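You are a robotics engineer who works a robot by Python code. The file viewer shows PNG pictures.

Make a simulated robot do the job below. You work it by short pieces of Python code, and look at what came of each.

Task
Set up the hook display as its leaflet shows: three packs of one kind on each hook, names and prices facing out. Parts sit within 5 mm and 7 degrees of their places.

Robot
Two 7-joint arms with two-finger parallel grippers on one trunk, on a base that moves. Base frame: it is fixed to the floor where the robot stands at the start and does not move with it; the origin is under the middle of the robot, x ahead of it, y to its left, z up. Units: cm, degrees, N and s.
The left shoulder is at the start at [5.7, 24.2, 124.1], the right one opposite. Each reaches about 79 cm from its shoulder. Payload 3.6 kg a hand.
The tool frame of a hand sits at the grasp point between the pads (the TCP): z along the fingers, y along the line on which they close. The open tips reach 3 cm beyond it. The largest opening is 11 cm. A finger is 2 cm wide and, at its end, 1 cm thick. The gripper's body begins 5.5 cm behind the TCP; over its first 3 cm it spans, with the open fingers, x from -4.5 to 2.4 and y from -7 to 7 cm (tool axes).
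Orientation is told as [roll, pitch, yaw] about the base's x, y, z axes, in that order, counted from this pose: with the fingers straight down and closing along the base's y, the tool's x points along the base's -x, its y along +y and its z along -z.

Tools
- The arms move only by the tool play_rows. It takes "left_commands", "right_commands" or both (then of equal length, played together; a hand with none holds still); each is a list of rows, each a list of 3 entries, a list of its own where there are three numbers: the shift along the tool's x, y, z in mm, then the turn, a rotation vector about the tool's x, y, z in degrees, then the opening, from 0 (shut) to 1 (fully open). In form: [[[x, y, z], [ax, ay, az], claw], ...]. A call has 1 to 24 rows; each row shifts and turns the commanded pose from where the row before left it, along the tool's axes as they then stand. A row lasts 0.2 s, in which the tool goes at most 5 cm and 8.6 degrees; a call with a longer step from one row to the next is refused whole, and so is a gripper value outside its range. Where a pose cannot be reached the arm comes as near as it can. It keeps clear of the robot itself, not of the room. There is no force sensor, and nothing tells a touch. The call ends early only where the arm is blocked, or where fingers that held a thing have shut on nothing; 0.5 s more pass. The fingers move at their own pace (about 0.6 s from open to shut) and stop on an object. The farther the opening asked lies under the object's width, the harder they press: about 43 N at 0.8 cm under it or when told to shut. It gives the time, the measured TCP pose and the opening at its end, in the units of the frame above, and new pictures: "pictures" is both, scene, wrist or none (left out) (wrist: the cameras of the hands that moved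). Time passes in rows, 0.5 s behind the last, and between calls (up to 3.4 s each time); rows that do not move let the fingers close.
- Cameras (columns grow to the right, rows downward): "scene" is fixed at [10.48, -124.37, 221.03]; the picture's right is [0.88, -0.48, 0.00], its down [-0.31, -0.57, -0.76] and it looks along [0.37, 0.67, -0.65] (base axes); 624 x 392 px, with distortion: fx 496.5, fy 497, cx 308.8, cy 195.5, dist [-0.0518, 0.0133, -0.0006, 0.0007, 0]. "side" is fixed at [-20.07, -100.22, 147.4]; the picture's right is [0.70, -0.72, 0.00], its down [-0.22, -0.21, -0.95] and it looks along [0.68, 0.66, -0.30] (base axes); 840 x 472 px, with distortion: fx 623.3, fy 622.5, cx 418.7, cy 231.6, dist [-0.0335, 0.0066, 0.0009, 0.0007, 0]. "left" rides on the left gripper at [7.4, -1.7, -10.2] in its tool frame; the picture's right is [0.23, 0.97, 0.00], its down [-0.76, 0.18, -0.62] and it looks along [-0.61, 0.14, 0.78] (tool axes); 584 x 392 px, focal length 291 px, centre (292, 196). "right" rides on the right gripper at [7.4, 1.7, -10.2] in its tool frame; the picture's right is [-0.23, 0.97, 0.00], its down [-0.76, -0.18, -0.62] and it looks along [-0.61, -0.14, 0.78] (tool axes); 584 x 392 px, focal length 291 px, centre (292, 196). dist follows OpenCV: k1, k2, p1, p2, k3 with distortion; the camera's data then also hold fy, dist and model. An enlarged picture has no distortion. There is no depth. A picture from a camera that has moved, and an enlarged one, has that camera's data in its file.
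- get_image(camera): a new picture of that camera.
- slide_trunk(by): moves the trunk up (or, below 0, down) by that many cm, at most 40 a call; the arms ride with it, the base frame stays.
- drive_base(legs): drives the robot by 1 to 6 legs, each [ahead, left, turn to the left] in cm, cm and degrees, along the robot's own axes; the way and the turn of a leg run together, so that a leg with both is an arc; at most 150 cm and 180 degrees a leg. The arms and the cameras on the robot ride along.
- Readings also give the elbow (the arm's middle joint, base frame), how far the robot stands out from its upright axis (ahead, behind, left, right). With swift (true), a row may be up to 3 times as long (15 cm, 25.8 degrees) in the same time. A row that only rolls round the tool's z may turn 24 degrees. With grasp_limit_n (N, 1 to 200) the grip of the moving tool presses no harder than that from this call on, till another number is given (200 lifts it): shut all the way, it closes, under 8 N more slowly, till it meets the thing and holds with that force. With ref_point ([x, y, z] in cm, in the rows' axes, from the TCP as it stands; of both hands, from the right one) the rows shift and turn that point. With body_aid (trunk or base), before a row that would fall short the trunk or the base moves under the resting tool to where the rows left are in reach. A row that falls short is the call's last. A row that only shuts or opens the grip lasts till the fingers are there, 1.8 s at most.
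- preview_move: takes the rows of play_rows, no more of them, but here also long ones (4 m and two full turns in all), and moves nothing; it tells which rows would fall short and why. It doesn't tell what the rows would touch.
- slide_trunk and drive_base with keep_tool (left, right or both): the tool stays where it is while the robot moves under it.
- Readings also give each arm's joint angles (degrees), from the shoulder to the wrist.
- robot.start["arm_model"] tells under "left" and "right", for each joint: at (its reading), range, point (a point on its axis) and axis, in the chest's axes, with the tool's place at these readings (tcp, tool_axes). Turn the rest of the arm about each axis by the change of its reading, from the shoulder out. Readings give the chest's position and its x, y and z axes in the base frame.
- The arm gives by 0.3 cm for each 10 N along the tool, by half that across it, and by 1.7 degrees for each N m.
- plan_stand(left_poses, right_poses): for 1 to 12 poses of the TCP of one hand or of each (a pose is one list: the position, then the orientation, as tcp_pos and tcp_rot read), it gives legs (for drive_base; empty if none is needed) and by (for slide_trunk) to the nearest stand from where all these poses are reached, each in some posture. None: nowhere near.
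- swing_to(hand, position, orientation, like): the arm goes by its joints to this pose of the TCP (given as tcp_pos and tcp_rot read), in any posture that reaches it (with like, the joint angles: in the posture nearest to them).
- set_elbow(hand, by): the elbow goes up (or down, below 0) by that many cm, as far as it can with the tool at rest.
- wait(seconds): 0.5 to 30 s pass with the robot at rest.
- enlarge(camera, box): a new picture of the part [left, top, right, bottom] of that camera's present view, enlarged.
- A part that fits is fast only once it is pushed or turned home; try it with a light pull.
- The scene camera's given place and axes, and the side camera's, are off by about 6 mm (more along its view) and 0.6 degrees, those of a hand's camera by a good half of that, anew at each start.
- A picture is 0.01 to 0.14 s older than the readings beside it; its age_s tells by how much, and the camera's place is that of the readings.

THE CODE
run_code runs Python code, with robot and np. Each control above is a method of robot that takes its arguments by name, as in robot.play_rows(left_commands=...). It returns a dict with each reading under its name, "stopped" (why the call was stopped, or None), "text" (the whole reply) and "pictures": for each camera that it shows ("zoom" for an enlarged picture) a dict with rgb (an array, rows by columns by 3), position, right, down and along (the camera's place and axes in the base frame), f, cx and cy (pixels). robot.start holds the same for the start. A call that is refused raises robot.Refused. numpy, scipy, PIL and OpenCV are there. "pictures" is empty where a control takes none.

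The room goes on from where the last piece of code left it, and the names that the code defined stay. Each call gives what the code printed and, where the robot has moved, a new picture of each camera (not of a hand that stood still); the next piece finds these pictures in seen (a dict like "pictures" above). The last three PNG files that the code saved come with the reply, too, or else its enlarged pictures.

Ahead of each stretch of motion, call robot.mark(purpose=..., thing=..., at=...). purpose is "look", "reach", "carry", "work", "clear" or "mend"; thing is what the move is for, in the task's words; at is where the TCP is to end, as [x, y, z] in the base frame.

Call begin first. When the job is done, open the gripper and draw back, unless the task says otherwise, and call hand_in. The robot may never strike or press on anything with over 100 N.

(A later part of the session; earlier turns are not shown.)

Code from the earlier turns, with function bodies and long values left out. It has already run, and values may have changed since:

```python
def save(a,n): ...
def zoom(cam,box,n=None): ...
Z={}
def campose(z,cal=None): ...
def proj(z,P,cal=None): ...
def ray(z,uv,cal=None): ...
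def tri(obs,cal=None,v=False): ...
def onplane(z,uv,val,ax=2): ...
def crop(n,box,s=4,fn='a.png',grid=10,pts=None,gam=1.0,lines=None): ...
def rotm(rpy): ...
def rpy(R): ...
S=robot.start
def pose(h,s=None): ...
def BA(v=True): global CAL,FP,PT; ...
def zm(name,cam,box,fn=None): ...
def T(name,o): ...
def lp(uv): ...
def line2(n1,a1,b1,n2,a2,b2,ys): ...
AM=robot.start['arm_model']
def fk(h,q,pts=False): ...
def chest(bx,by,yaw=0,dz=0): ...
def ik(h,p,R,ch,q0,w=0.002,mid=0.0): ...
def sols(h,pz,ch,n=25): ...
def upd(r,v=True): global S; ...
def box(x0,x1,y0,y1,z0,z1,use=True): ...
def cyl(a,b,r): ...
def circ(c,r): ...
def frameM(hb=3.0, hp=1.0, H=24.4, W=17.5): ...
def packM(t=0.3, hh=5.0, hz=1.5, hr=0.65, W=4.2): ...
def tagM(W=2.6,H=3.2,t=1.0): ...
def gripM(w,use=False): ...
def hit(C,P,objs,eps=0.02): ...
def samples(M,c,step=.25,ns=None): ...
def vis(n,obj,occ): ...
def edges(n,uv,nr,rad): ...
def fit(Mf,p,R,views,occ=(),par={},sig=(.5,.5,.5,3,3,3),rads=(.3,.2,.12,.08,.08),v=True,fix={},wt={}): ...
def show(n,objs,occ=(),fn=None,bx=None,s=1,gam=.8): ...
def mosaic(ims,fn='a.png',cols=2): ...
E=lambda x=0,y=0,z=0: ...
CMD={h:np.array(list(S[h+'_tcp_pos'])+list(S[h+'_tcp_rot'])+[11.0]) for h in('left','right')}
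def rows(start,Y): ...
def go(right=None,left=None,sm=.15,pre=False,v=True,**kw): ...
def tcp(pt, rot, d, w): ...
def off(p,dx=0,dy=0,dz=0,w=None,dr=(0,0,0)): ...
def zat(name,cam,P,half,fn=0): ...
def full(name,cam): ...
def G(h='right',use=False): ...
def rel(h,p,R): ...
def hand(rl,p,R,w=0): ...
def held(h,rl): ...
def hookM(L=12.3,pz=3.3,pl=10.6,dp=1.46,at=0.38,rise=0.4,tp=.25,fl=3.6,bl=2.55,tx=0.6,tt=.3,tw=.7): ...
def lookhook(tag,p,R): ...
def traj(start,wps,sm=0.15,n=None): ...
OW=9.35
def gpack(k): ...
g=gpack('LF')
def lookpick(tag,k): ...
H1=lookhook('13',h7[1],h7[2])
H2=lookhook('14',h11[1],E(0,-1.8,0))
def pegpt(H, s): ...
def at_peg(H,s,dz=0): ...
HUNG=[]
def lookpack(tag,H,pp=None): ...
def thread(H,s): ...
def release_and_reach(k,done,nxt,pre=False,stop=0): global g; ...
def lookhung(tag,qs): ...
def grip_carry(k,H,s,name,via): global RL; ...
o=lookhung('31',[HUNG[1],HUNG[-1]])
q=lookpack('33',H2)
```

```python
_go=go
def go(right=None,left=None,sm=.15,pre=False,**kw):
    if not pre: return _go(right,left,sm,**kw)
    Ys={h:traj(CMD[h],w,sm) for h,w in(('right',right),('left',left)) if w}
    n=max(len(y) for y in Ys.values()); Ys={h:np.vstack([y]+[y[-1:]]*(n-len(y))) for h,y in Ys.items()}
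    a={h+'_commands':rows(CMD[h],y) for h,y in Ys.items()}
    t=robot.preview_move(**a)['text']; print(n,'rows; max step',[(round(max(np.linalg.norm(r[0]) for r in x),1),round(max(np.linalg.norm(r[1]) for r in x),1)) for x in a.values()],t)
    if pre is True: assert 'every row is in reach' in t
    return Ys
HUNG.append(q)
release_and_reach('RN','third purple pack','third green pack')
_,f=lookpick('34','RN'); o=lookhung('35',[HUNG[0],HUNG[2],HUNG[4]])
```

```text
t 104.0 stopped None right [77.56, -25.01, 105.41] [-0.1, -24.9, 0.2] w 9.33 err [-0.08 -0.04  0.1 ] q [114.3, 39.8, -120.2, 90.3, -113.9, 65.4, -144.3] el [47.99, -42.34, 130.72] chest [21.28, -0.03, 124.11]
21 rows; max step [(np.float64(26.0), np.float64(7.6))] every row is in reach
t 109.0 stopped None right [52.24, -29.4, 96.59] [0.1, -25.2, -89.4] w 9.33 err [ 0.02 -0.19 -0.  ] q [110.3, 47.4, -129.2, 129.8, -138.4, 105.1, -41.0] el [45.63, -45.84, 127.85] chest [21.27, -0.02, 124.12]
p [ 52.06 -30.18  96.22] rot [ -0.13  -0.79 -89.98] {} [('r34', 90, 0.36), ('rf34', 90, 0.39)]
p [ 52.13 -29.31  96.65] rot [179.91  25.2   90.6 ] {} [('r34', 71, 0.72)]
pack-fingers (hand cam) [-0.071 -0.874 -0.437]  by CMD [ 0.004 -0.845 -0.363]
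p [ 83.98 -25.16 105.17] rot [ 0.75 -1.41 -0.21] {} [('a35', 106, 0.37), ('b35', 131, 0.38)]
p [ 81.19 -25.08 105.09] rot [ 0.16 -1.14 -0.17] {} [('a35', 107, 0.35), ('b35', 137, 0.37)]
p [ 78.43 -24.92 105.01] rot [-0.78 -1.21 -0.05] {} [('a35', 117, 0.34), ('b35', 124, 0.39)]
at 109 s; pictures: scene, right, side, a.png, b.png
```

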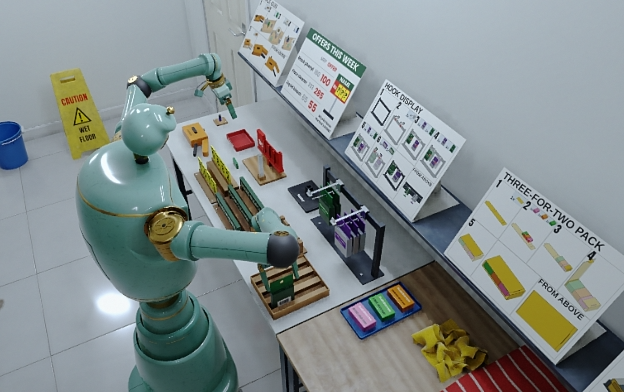

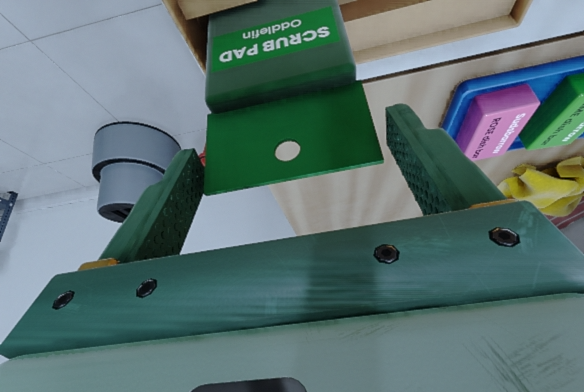

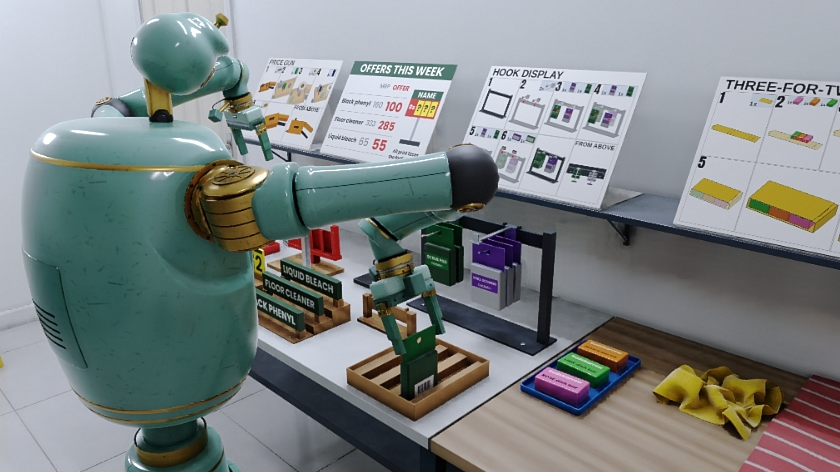

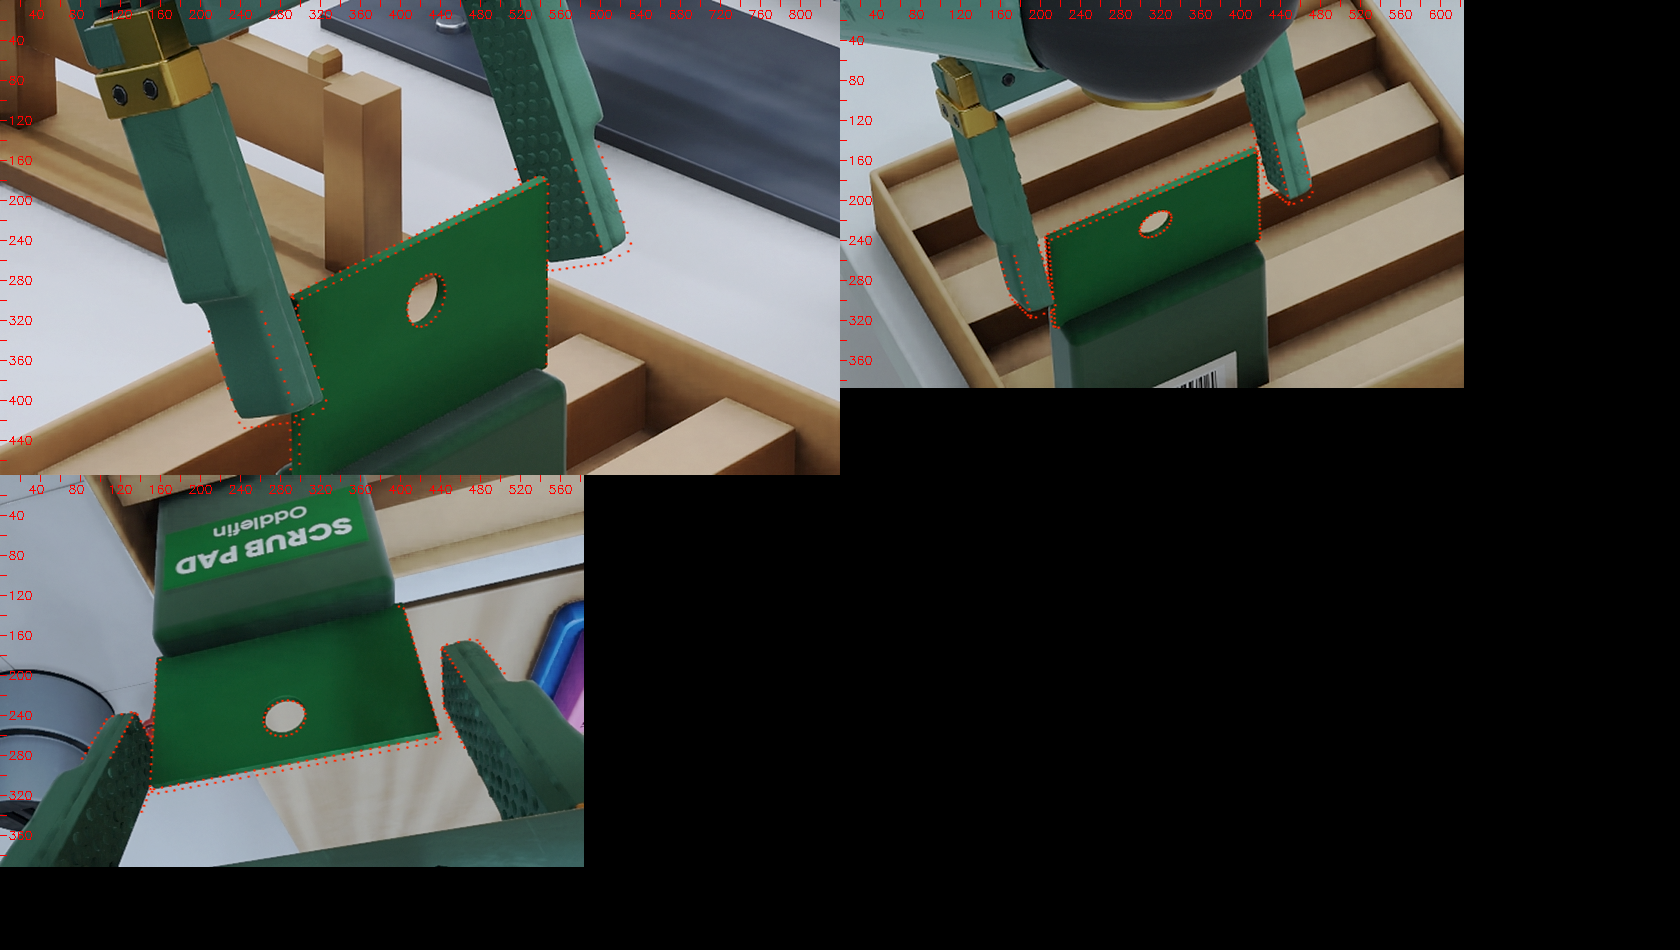

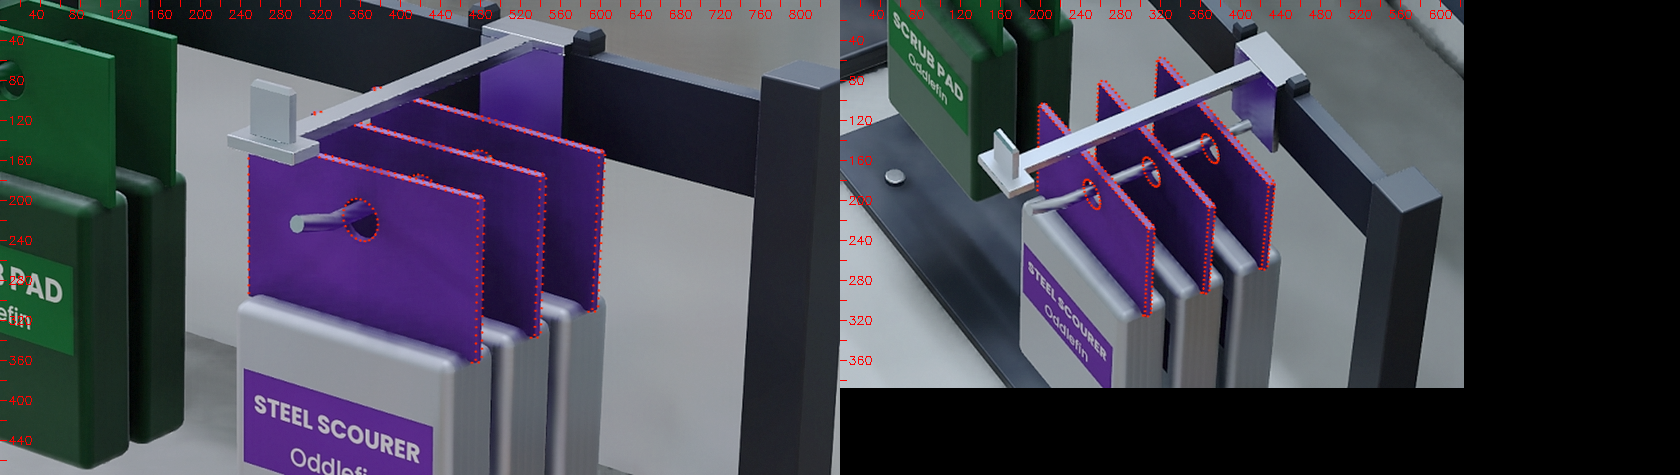

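```python
HUNG[0],HUNG[2],HUNG[4]=o
tabp=lambda H:H[1]+H[2]@[-11.7,0,0]
zat('tabR_a','side',tabp(H2)+[1,0,0],3.5); zat('tabR_b','scene',tabp(H2)+[1,0,0],4.5)
grip_carry('RN',H1,7.5,'third green pack',lambda p0,t:[([53.2,-28.8,105],-88,.55),([61,-17.5,106.3],-45,1.1),([69.8,t[1],t[2]],0,1.15)])
q=lookpack('36',H1)
```

```text
t 110.2 stopped None right [52.22, -29.39, 96.59] [0.1, -25.1, -89.8] w 8.33 err [ 0.   -0.18 -0.  ] q [110.2, 47.4, -129.1, 129.7, -138.2, 105.3, -40.8] el [45.63, -45.84, 127.85] chest [21.27, -0.03, 124.12]
21 rows; max step [(np.float64(23.5), np.float64(7.6))] every row is in reach
t 114.7 stopped None right [73.52, -8.81, 106.16] [-0.1, -24.8, 0.2] w 8.33 err [0.07 0.04 0.03] q [114.3, 20.8, -116.0, 94.7, -119.7, 73.6, -123.4] el [52.03, -32.92, 132.25] chest [21.28, -0.01, 124.11]
fixed pack p [ 74.36  -8.78 105.68] rot [-0.71  0.43  0.06] {} [('a36', 91, 0.32), ('b36', 9, 0.69)]
hand  pack p [ 74.33  -8.87 105.54] rot [-0.56 -0.64  0.24] {} [('r36', 116, 0.34), ('rf36', 114, 0.39)]
hand  hook p [ 85.78  -8.99 107.2 ] rot [-0.03 -1.79 -0.29] {} [('r36', 64, 0.37), ('rf36', 66, 0.41)]
expected [ 74.3   -8.85 105.69] hole [ 74.35  -8.8  104.09] peg there [ 75.3   -8.85 104.1 ] hand cam: hole-peg [-0.92  0.05 -0.02]
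at 115 s; pictures: scene, right, side, a.png
```

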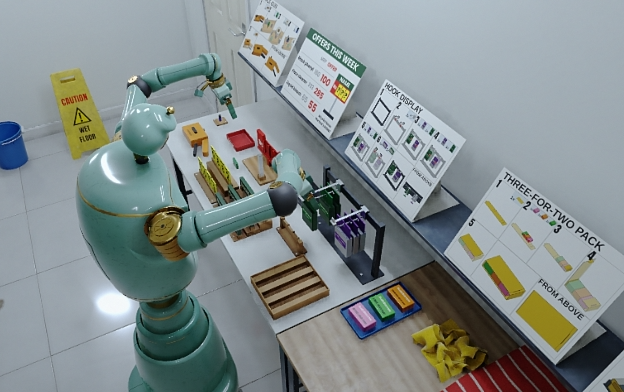

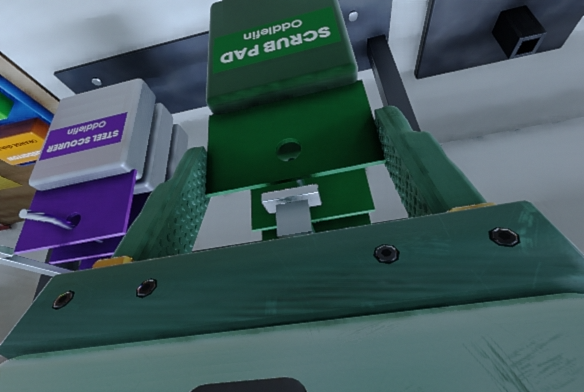

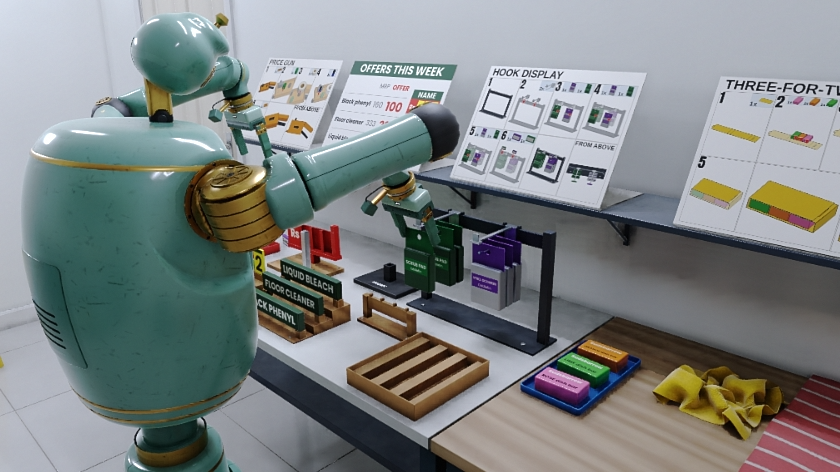

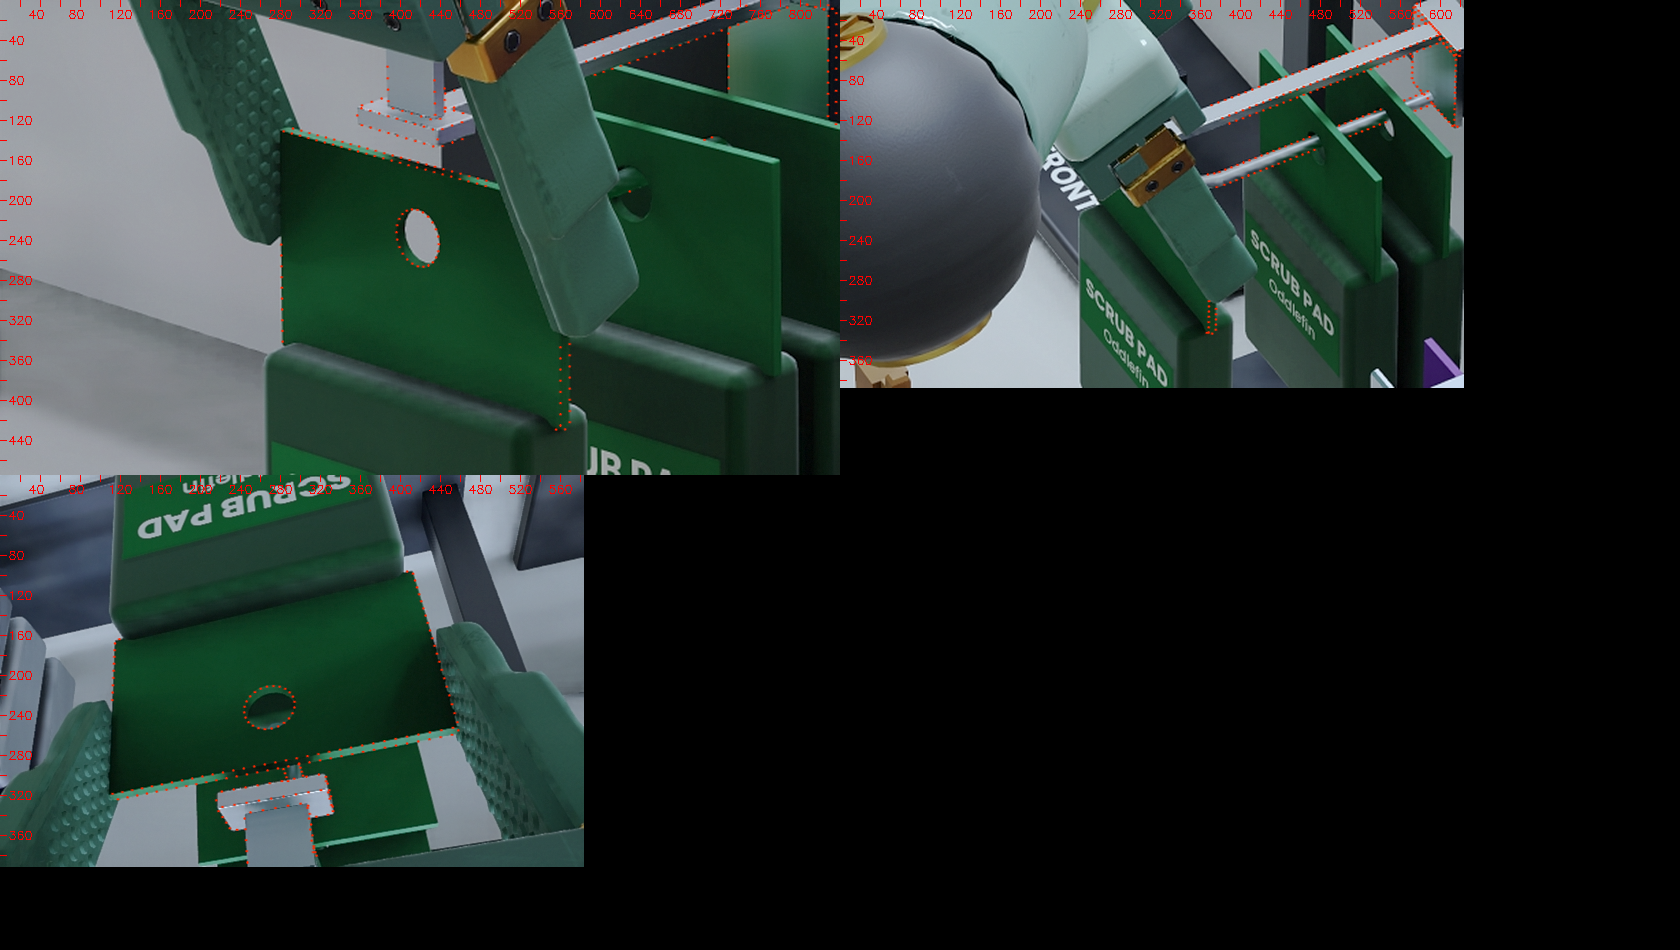

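```python
RL=rel('right',[74.36,-8.8,105.68],E(-.4,0,0))
go(thread(H1,7.5),sm=.08)
q=lookpack('37',H1)
zat('pt_a','side',[87,63,84],4); zat('gt_b','scene',[67.7,48.9,84],5)
TG=fit(tagM,[67.8,49.1,82.2],E(0,0,-3.3),['l_gt','gt_b','l1_tags','l2_gt'],par=dict(W=2.6,H=3.2,t=1.0),sig=(.5,.5,.2,.2,.2,2),rads=(.6,.4,.3,.2,.15))
TP=fit(tagM,[87.2,63,82.1],E(0,0,-11),['l2_pt','pt_a'],par=dict(W=2.6,H=3.2,t=1.0),sig=(.5,.5,.2,.2,.2,3),rads=(.6,.4,.3,.2,.15))
mosaic([show(n,[TG]) for n in['l_gt','gt_b','l2_gt']]+[show(n,[TP]) for n in['l2_pt','pt_a']],'b.png',3)
```

```text
t 116.7 stopped None right [77.47, -8.85, 105.57] [0.4, -25.1, 0.1] w 8.33 err [-0.03  0.07  0.06] q [111.3, 18.0, -115.4, 83.6, -116.6, 71.3, -130.5] el [52.7, -31.43, 130.94] chest [21.28, -0.01, 124.11]
fixed pack p [ 78.42  -8.82 105.04] rot [-0.37  0.88 -0.12] {} [('a37', 68, 0.4), ('b37', 6, 0.34)]
hand  pack p [ 78.41  -9.05 105.13] rot [ 0.02 -1.29  0.62] {} [('r37', 75, 0.32), ('rf37', 75, 0.41)]
hand  hook p [ 85.87  -9.1  106.98] rot [-0.03 -0.39 -0.31] {} [('r37', 112, 0.55), ('rf37', 110, 0.7)]
expected [ 78.41  -8.87 105.06] hole [ 78.39  -8.83 103.45] peg there [ 78.42  -8.87 103.8 ] hand cam: hole-peg [ 0.04  0.01 -0.09]
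p [67.66 48.95 82.81] rot [-1.97  1.23 -5.05] {'W': 2.77, 'H': 2.8, 't': 0.97} [('l_gt', 91, 0.29), ('gt_b', 108, 1.25), ('l1_tags', 39, 1.9), ('l2_gt', 32, 7.3)]
p [87.21 63.07 82.05] rot [ -0.03  -0.02 -12.64] {'W': 2.56, 'H': 3.24, 't': 0.98} [('l2_pt', 88, 0.27), ('pt_a', 60, 0.33)]
at 117 s; pictures: scene, right, side, a.png
```

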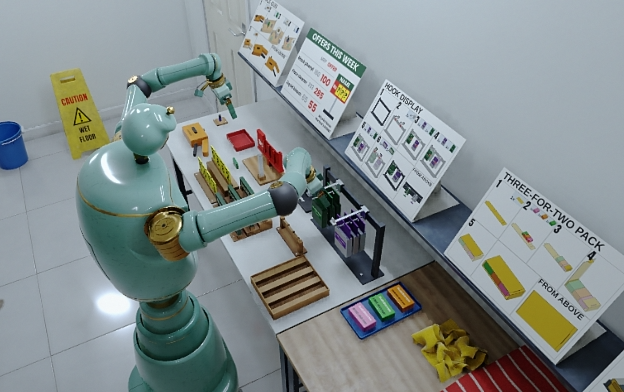

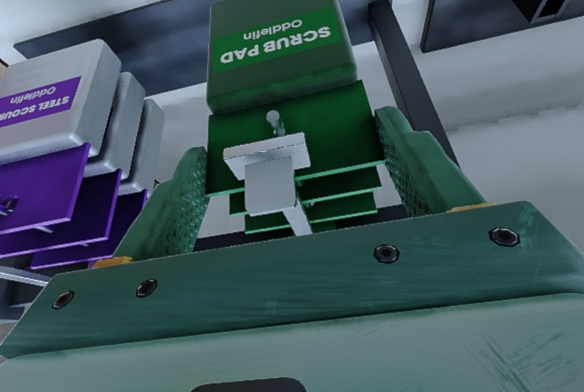

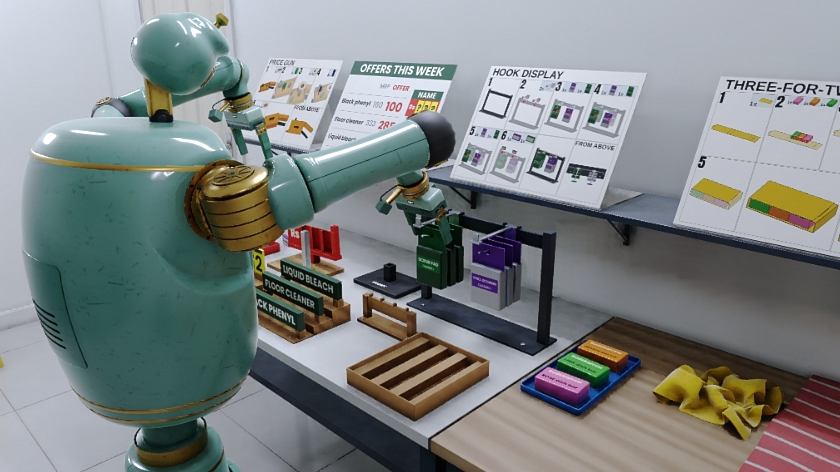

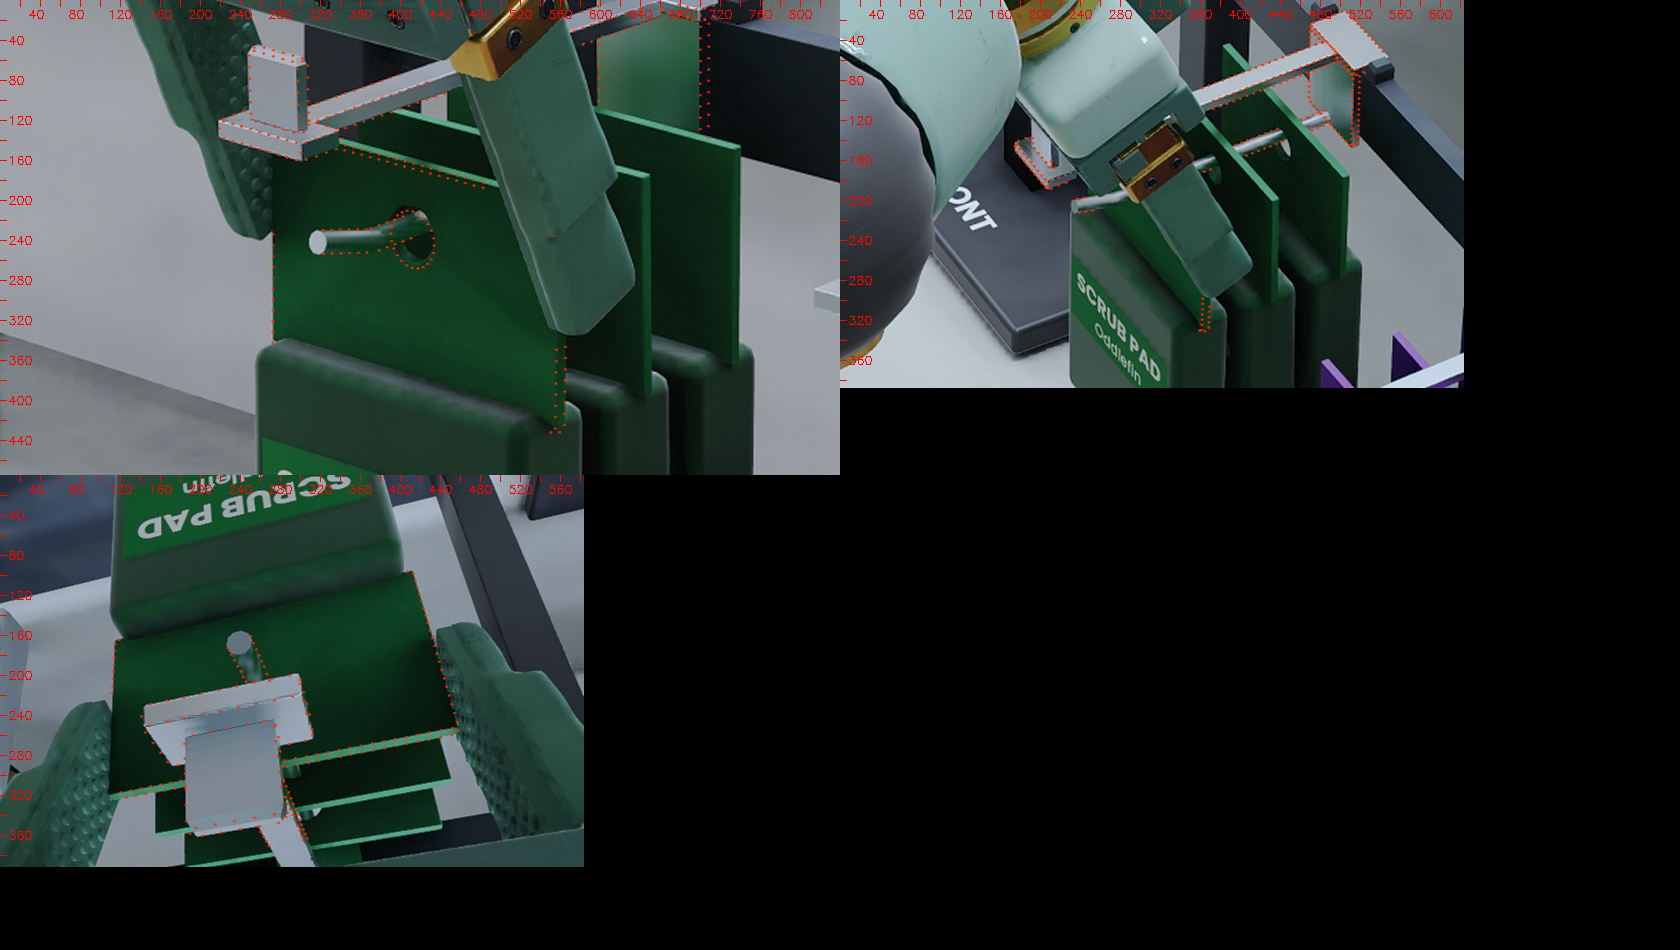

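```python
tagM.__defaults__=(2.58,3.22,0.99)
HUNG.append(q)
LP={'pp':tcp([87.2,63.1,84.3],[0,-35,-12.6],2,7),'pput':tcp([74.1,-25,111],[0,-35,0],2,7),'gp':tcp([67.8,49.2,84.4],[0,-20,86.7],2,3),'gput':tcp([74.1,-8.9,111],[0,-20,-90],2,3),
    'gp180':tcp([67.8,49.2,84.4],[0,0,176.7],2,7),'gput0':tcp([74.1,-8.9,111],[0,0,0],2,7)}
for ks in (['pp'],['pput','gp','gput'],['pp','pput','gp','gput']):
    r=robot.plan_stand(left_poses=[LP[k][:6].tolist() for k in ks]); print(ks,r['text'].replace('\n',' '))
lo,hi=np.array(AM['left']['range']).T; qL=np.array(S['left_joint angles'])
for bx,by,yw in [(20,25,0),(20,18,-15),(20,14,-25),(21,10,-35),(20,0,-25),(20,-4,-15),(20,-10,0)]:
    ch=chest(bx,by,yw); print(bx,by,yw)
    for k,pz in LP.items():
        q,e=ik('left',pz[:3],rotm(pz[3:6]),ch,qL,w=0.0005,mid=.3); m=np.minimum(q-lo,hi-q)
        if e<.1: print('   ',k,q.round(0),'m',m.min().round(0),'el',(ch[1]@fk('left',q,True)[2][3]+ch[0]).round(0))
```

```text
['pp'] legs: [[15.0, 22.5, 0.0]] by: 0.0
['pput', 'gp', 'gput'] legs: [[15.0, -7.5, 0.0]] by: 0.0
['pp', 'pput', 'gp', 'gput'] legs: [[15.0, 15.0, 0.0], [0.0, 0.0, -60.0]] by: -10.0
20 25 0
    pp [ 56.  36. -50.  50.  77. -52.   3.] m 48.0 el [ 47.  66. 108.]
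20 18 -15
    pp [ 36.  63. -41.  57.  96. -44.  -7.] m 55.0 el [ 48.  63. 111.]
    gput [  97.  -17.  -68.   29.  114. -101.    1.] m 6.0 el [ 57.  21. 126.]
    gp180 [  44.   74.  -64.  104.   95.  -83. -114.] m 40.0 el [ 47.  66. 116.]
20 14 -25
    pp [  1.  70.  -9.  54. 112. -42. -23.] m 52.0 el [ 50.  59. 113.]
    gp [ -9.  79. -16. 112.  84. -98. 172.] m 0.0 el [ 49.  61. 117.]
    gput [  93.   14.  -71.   70.  117. -105.   22.] m 37.0 el [ 66.  25. 123.]
    gp180 [  33.   95.  -68.  107.   96.  -58. -126.] m 37.0 el [ 50.  61. 124.]
    gput0 [ 101.   -2.  -81.   44.  130. -124.  114.] m 21.0 el [ 62.  17. 127.]
21 10 -35
    pp [  7.  87. -73.  45.  17.  38.  78.] m 43.0 el [ 58.  51. 120.]
    pput [ 101.   -6.  -90.   53.   98. -116.  131.] m 17.0 el [ 61.   4. 127.]
    gp [ 42. 104. -91. 114.  76. -62. 168.] m 4.0 el [ 55.  53. 128.]
    gput [  94.   40.  -75.   95.  121. -101.   31.] m 43.0 el [ 71.  26. 124.]
    gp180 [  43.  109.  -96.  106.  102.  -37. -144.] m 28.0 el [ 53.  54. 130.]
    gput0 [ 108.   27.  -95.   79.  138. -113.  124.] m 26.0 el [ 70.  20. 130.]
20 0 -25
    pput [ 105.    0.  -95.   72.  102. -113.  133.] m 23.0 el [ 62.   4. 129.]
    gp [ 30.  98. -72.  98.  84. -61. 145.] m 27.0 el [ 49.  48. 126.]
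    gput [  94.   41.  -75.   96.  125. -102.   22.] m 39.0 el [ 66.  25. 124.]
    gp180 [  59.  100.  -99.   87.  116.  -53. -163.] m 9.0 el [ 47.  49. 125.]
    gput0 [ 109.   29.  -95.   84.  138. -113.  117.] m 26.0 el [ 66.  19. 130.]
20 -4 -15
    pput [ 103.   -6.  -91.   70.   98. -111.  127.] m 17.0 el [ 60.   4. 128.]
    gp [ 34.  85. -61.  88.  86. -76. 136.] m 36.0 el [ 44.  47. 120.]
    gput [  93.   31.  -73.   89.  126. -104.   15.] m 38.0 el [ 63.  24. 123.]
    gp180 [  -6.   71.    2.   75.  100.  -90. -157.] m 15.0 el [ 40.  46. 113.]
    gput0 [ 106.   20.  -92.   77.  138. -115.  111.] m 26.0 el [ 63.  18. 129.]
20 -10 0
    pput [ 101.  -16.  -88.   66.   93. -105.  115.] m 7.0 el [ 55.   3. 127.]
    gp [ 52.  60. -59.  65.  80. -88. 120.] m 52.0 el [ 40.  40. 113.]
    gput [  92.   16.  -71.   75.  127. -108.    3.] m 37.0 el [ 57.  20. 123.]
    gp180 [  92.   53. -140.   44.  149.  -64.  172.] m 0.0 el [ 46.  38. 121.]
    gput0 [ 103.    5.  -86.   64.  135. -120.  100.] m 28.0 el [ 57.  14. 128.]
at 117 s; pictures: scene, side
```

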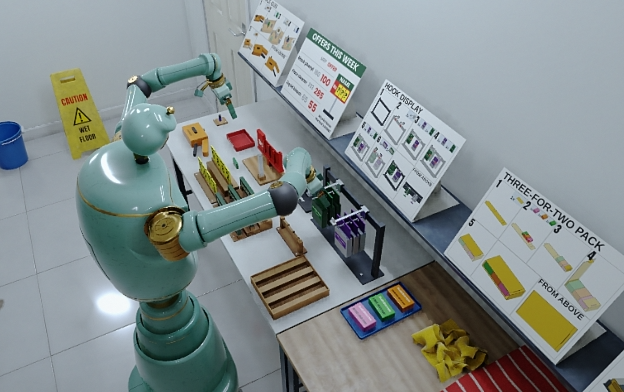

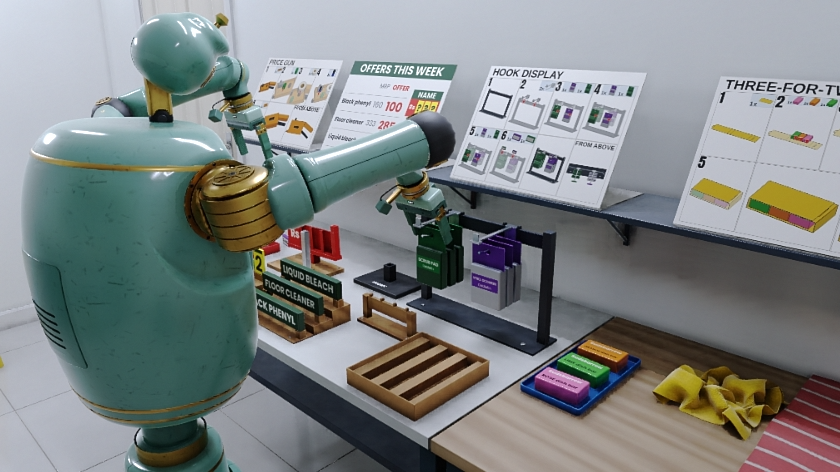

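```python
def sim(h,q,ch,a,b,n=8):
    for s in np.linspace(0,1,n+1)[1:]:
        p=np.array(a)[:6]*(1-s)+np.array(b)[:6]*s; q,e=ik(h,p[:3],rotm(p[3:6]),ch,q,w=.002)
    return q,e
def segd(a,b,c,d):
    A=a+np.linspace(0,1,40)[:,None]*(b-a); B=c+np.linspace(0,1,200)[:,None]*(d-c); return np.linalg.norm(A[:,None]-B[None],axis=2).min()
for park in ([52,-24,134,0,-25,-10],[55,-22,130,0,-25,0],[52,-28,134,0,-25,-15]):
    q,e=sim('right',np.array(S['right_joint angles']),chest(17.4,0),CMD['right'],park)
    ch=chest(20,-3,-18); t_,R_,P=fk('right',q,True); P=np.vstack([P,t_])@ch[1].T+ch[0]
    print(park,q.round(0),round(e,2),'elbow',P[3].round(0),'tcp',P[7].round(0))
    for cam in('side','scene'):
        print('   ',cam,[[round(segd(P[i],P[j],Z[cam+'0']['position'],np.array([74,y,110.])),1).item() for i,j in((1,3),(3,5),(5,7))] for y in(-9,-25)])
TG=fit(tagM,[67.8,49.2,82.1],E(0,0,-3.3),['l_gt','gt_b'],sig=(.5,.5,.05,.05,.05,2),rads=(.5,.4,.3,.2,.15))
for n in['l_gt','gt_b','l1_tags','l2_gt']: fit(tagM,[67.8,49.2,82.1],E(0,0,-3.3),[n],sig=(.5,.5,.005,.02,.02,2),rads=(.6,.4,.3,.2,.15))
print('cards',[onplane('sc_gt',uv,95.3).round(1) for uv in[(36,144),(130,275),(154,310)]])
zm('l_now','left',[200,0,500,170],'a.png');
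```

```text
[52, -24, 134, 0, -25, -10] [ 165.   53. -110.  122. -100.  117. -146.] 0.0 elbow [ 19. -53. 143.] tcp [ 45. -37. 134.]
    side [[14.5, 14.6, 12.2], [18.9, 18.9, 16.7]]
    scene [[31.8, 20.9, 13.2], [33.9, 28.0, 17.8]]
[55, -22, 130, 0, -25, 0] [ 155.   53. -108.  124. -101.  106. -146.] 0.0 elbow [ 22. -54. 142.] tcp [ 49. -36. 130.]
    side [[12.2, 12.4, 9.4], [16.5, 16.5, 13.6]]
    scene [[29.9, 17.7, 11.7], [31.5, 25.0, 15.4]]
[52, -28, 134, 0, -25, -15] [ 169.   58. -115.  122. -105.  121. -149.] 0.0 elbow [ 17. -54. 142.] tcp [ 44. -40. 134.]
    side [[13.3, 13.3, 11.4], [17.9, 17.9, 14.8]]
    scene [[34.3, 19.6, 13.8], [36.0, 26.8, 17.0]]
p [67.69 48.75 82.61] rot [ 0.12 -1.8  -4.29] {} [('l_gt', 100, 2.3), ('gt_b', 105, 0.71)]
p [67.88 49.12 82.1 ] rot [-0.01 -0.   -4.55] {} [('l_gt', 93, 0.59)]
p [67.79 49.25 82.1 ] rot [ 0.   -0.01 -4.11] {} [('gt_b', 100, 0.38)]
p [68.03 49.21 82.1 ] rot [-0.   -0.   -4.14] {} [('l1_tags', 96, 0.41)]
p [67.99 49.44 82.1 ] rot [-0.   -0.   -4.52] {} [('l2_gt', 55, 0.68)]
cards [array([58.7, 52.1, 95.3]), array([58.9, 35. , 95.3]), array([58.9, 30.7, 95.3])]
at 117 s; pictures: a.png
```

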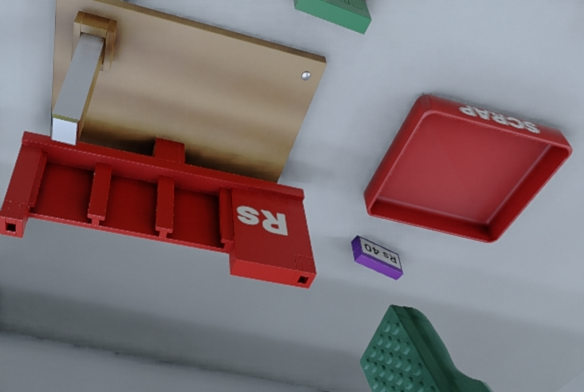

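```python
TG=(tagM(),np.array([67.9,49.25,82.1]),E(0,0,-4.3)); TP=(tagM(),np.array([87.2,63.05,82.1]),E(0,0,-12.6))
c=CMD['right'].copy(); park=np.array([55,-25,129,0,-25,0,11])
robot.mark(purpose='clear',thing='third green pack',at=park[:3].tolist())
go([(off(c,w=OW),.2)],sm=0)
W=[(off(c,-4,0,7.3,w=OW),.6),(park,1.7)]
go(W,pre=True); go(W)
o=lookhung('38',[HUNG[1],HUNG[3],HUNG[5]])
zat('tabL_a','side',tabp(H1)+[1,0,0],3.5); zat('tabL_b','scene',tabp(H1)+[1,0,0],4.5);zat('tabR_a','side',tabp(H2)+[1,0,0],3.5); zat('tabR_b','scene',tabp(H2)+[1,0,0],4.5)
def endM(tt=.3,tw=.7,th=1.45,at=.38,tx=0): return [box(-.6,.6,-1.2,1.2,-at,0),box(tx-tt/2,tx+tt/2,-tw,tw,0,th),box(.6,8,-.4,.4,-at,0)]
EN=[fit(endM,tabp(H),H[2],[n+'_a',n+'_b'],par=dict(tt=.32,tw=.7,th=1.5,at=.38,tx=0),sig=(.2,.2,.2,.3,.3,.5),rads=(.15,.1,.06)) for H,n in((H1,'tabL'),(H2,'tabR'))]
mosaic([show(n+s,[e]) for e,n in zip(EN,('tabL','tabR')) for s in('_a','_b')])
```

```text
t 117.4 stopped None right [77.44, -8.86, 105.57] [0.4, -25.1, 0.1] w 9.31 err [-0.06  0.06  0.06] q [111.3, 18.0, -115.4, 83.6, -116.6, 71.3, -130.5] el [52.7, -31.43, 130.94] chest [21.28, -0.02, 124.11]
14 rows; max step [(np.float64(33.2), np.float64(0.0))] every row is in reach
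t 120.5 stopped None right [54.93, -25.06, 129.11] [0.4, -25.0, 0.2] w 10.99 err [-0.07 -0.06  0.11] q [153.9, 59.5, -107.5, 125.9, -104.8, 108.6, -151.3] el [33.52, -49.58, 139.12] chest [21.25, -0.04, 124.15]
p [ 83.92  -8.95 105.18] rot [ 0.31 -1.19  0.3 ] {} [('a38', 108, 0.35), ('b38', 130, 0.35)]
p [ 81.11  -8.82 105.1 ] rot [-0.61 -1.05 -0.18] {} [('a38', 105, 0.34), ('b38', 129, 0.36)]
p [ 78.33  -8.85 105.02] rot [-0.25 -0.7   0.08] {} [('a38', 124, 0.33), ('b38', 135, 0.36)]
p [ 74.11  -8.84 106.94] rot [ 0.52 -1.83 -0.41] {'tt': 0.31, 'tw': 0.71, 'th': 1.47, 'at': 0.35, 'tx': 0.0} [('tabL_a', 142, 0.51), ('tabL_b', 153, 0.3)]
p [ 74.09 -25.04 106.95] rot [ 0.04 -2.12 -0.74] {'tt': 0.33, 'tw': 0.71, 'th': 1.47, 'at': 0.35, 'tx': 0.02} [('tabR_a', 147, 0.51), ('tabR_b', 152, 0.35)]
at 121 s; pictures: scene, right, side, b.png, a.png
```

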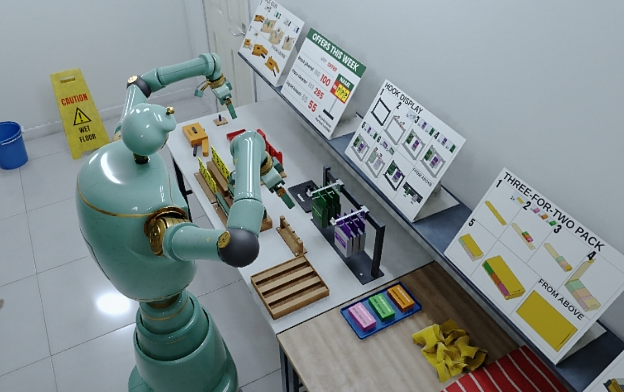

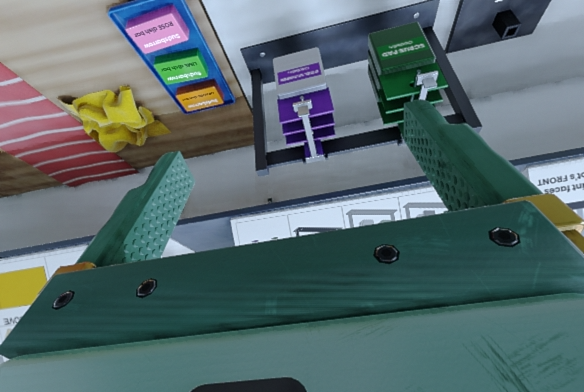

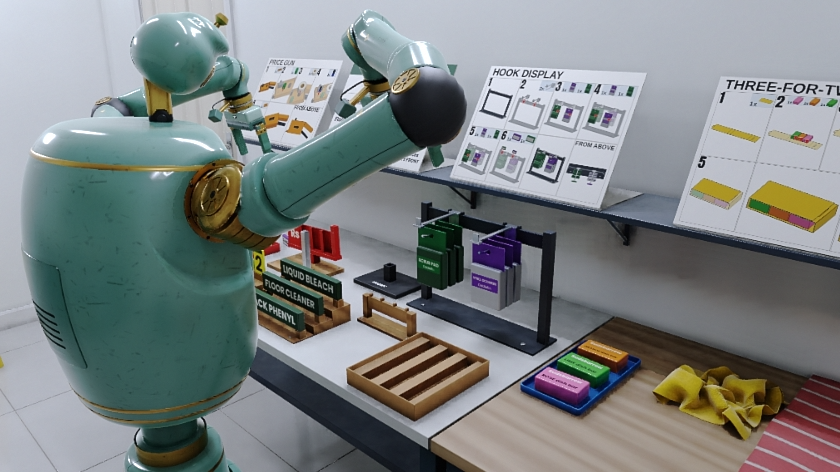

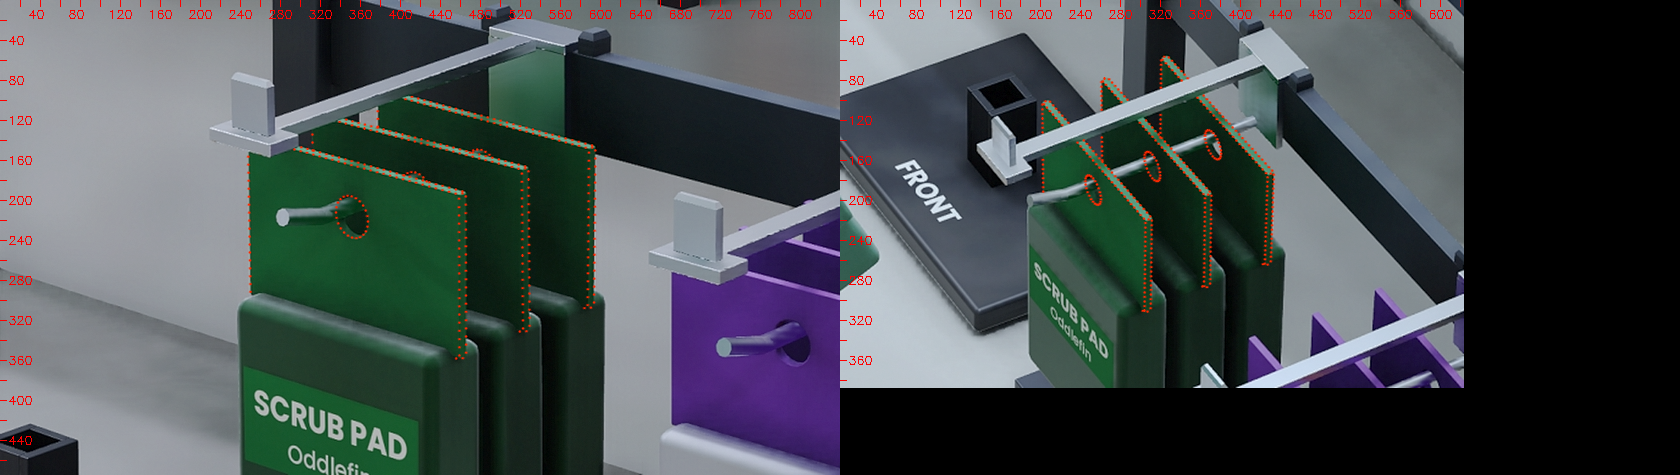

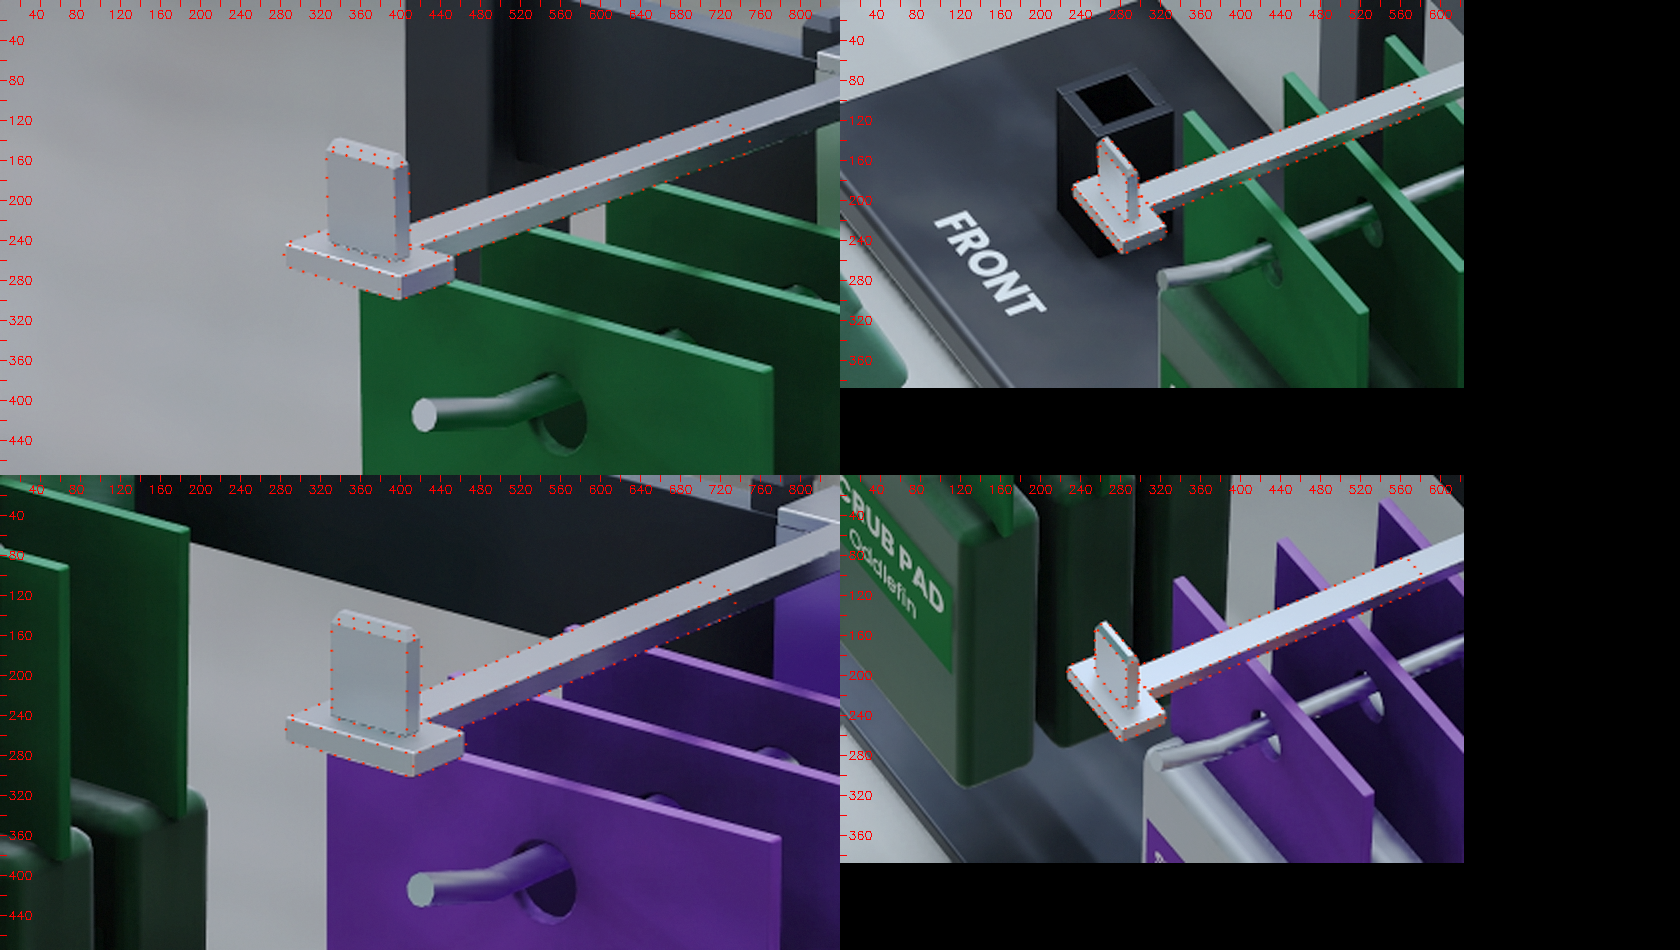

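```python
HUNG[1],HUNG[3],HUNG[5]=o
endM.__defaults__=(.31,.71,1.47,.35,0)
gP=tcp(TP[1]+[0,0,2.1],[0,-35,-12.6],2.0,7.2)
robot.mark(purpose='reach',thing='purple price tag',at=gP[:3].tolist())
def drive(leg):
    upd(robot.drive_base(legs=[leg]))
    for h in CMD: CMD[h][:6]=list(S[h+'_tcp_pos'])+list(S[h+'_tcp_rot'])
drive([0.3,18.2,-15])
preP=tcp(TP[1]+[0,0,2.1],[0,-35,-12.6],6.5,7.2)
W=[(off(tcp(TP[1]+[0,0,2.1],[0,-33,-12.6],14,7.2),1,-1,7),1.5),(preP,.9)]
Y=go(left=W,pre=2); print(Y['left'][:,:3].round(1).tolist())
ch=(np.array(S['chest position']),np.array(S['chest axes']).T)
q=np.array(S['left_joint angles']); a=CMD['left']
for b in [W[0][0],preP,gP]:
    q,e=sim('left',q,ch,a,b); a=b; print(q.round(0),round(e,2),(fk('left',q,True)[2]@ch[1].T+ch[0])[[3,5]].round(0).tolist())
```

```text
t 122.8 stopped None 
 left [75.48, 44.51, 120.17] [-0.1, -14.8, -15.2] w10.98 q[121.1, 71.8, -93.9, 103.7, 133.7, -116.7, 71.1] el[50.62, 64.67, 129.18] 
 right [50.1, -15.91, 129.02] [0.3, -24.9, -14.9] w10.99 q[153.9, 59.5, -107.6, 125.7, -104.8, 108.7, -151.5] el[22.83, -34.23, 139.04] 
 [20.13, 17.92, -15.4] [23.91, 16.85, 124.32]
14 rows; max step [(np.float64(35.0), np.float64(2.4))] every row is in reach
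[[75.7, 45.3, 119.5], [76.2, 47.2, 117.8], [76.9, 49.7, 115.5], [77.6, 52.2, 113.3], [78.3, 54.8, 111.0], [79.0, 57.3, 108.7], [79.7, 59.9, 106.4], [80.4, 62.1, 104.0], [81.1, 63.4, 101.4], [81.7, 63.7, 98.5], [82.3, 63.8, 95.5], [82.9, 63.8, 92.6], [83.4, 63.9, 90.4], [83.6, 63.9, 89.5]]
[ 102.   92. -106.   89.  105.  -56.   15.] 0.0 [[42.0, 69.0, 124.0], [71.0, 66.0, 119.0]]
[  83.   77. -113.   71.  116.  -24.   -8.] 0.0 [[49.0, 66.0, 121.0], [73.0, 66.0, 105.0]]
[  73.   68. -107.   58.  130.  -23.  -22.] 0.0 [[52.0, 63.0, 118.0], [75.0, 66.0, 101.0]]
at 123 s; pictures: scene, right, left, side
```

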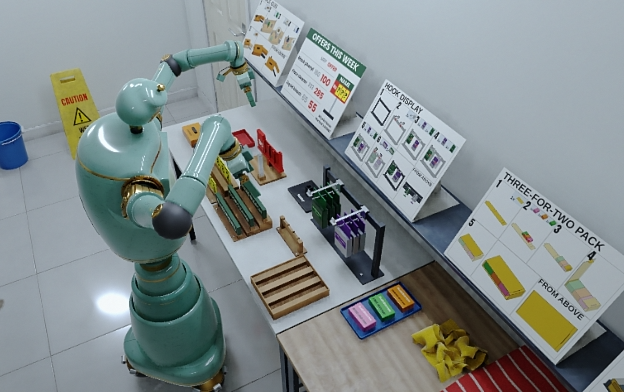

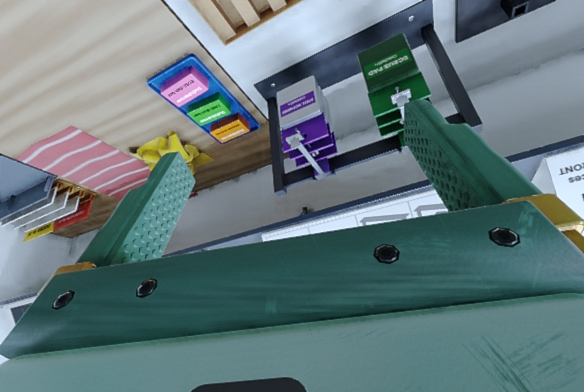

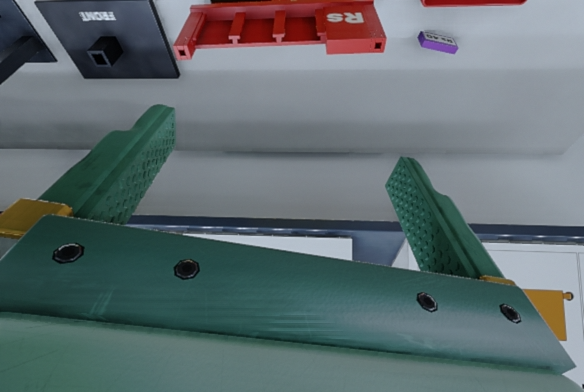

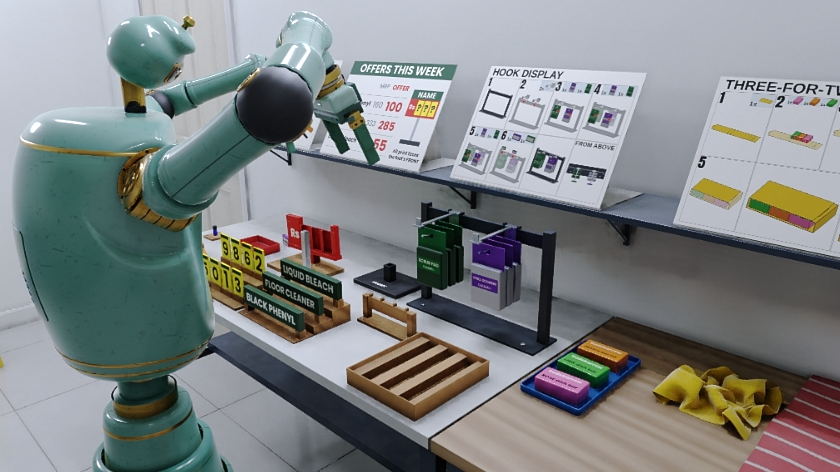

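```python
go(left=W+[(gP,.6)],pre=True)
go(left=W)
zm('l39','left',[150,20,450,222],0); zat('a39','side',TP[1]+[-1,0,4],6)
t39=fit(tagM,TP[1],TP[2],['l39'],occ=[G('left')],sig=(.3,.3,.2,.2,.2,1),rads=(.5,.3,.2,.12,.08))
f39=fit(lambda:gripM(S['left_width'],True),*pose('left'),['l39'],sig=(.2,.2,.2,.05,.05,.05))
mosaic([show('l39',[t39,f39]),show('a39',[TP,G('left',True)])])
```

```text
17 rows; max step [(np.float64(35.0), np.float64(2.4))] every row is in reach
t 126.1 stopped None left [83.73, 63.85, 89.47] [0.5, -35.1, -12.6] w 7.2 err [ 0.17 -0.01 -0.05] q [82.2, 77.2, -111.7, 71.2, 113.5, -24.7, -5.8] el [48.73, 66.17, 120.85] chest [23.93, 16.89, 124.29]
p [87.54 63.09 81.92] rot [  1.18  -6.18 -11.06] {} [('l39', 73, 0.23)]
p [83.65 63.71 89.62] rot [179.49  35.1  167.39] {} [('l39', 78, 0.36)]
at 126 s; pictures: scene, left, side, a.png
```

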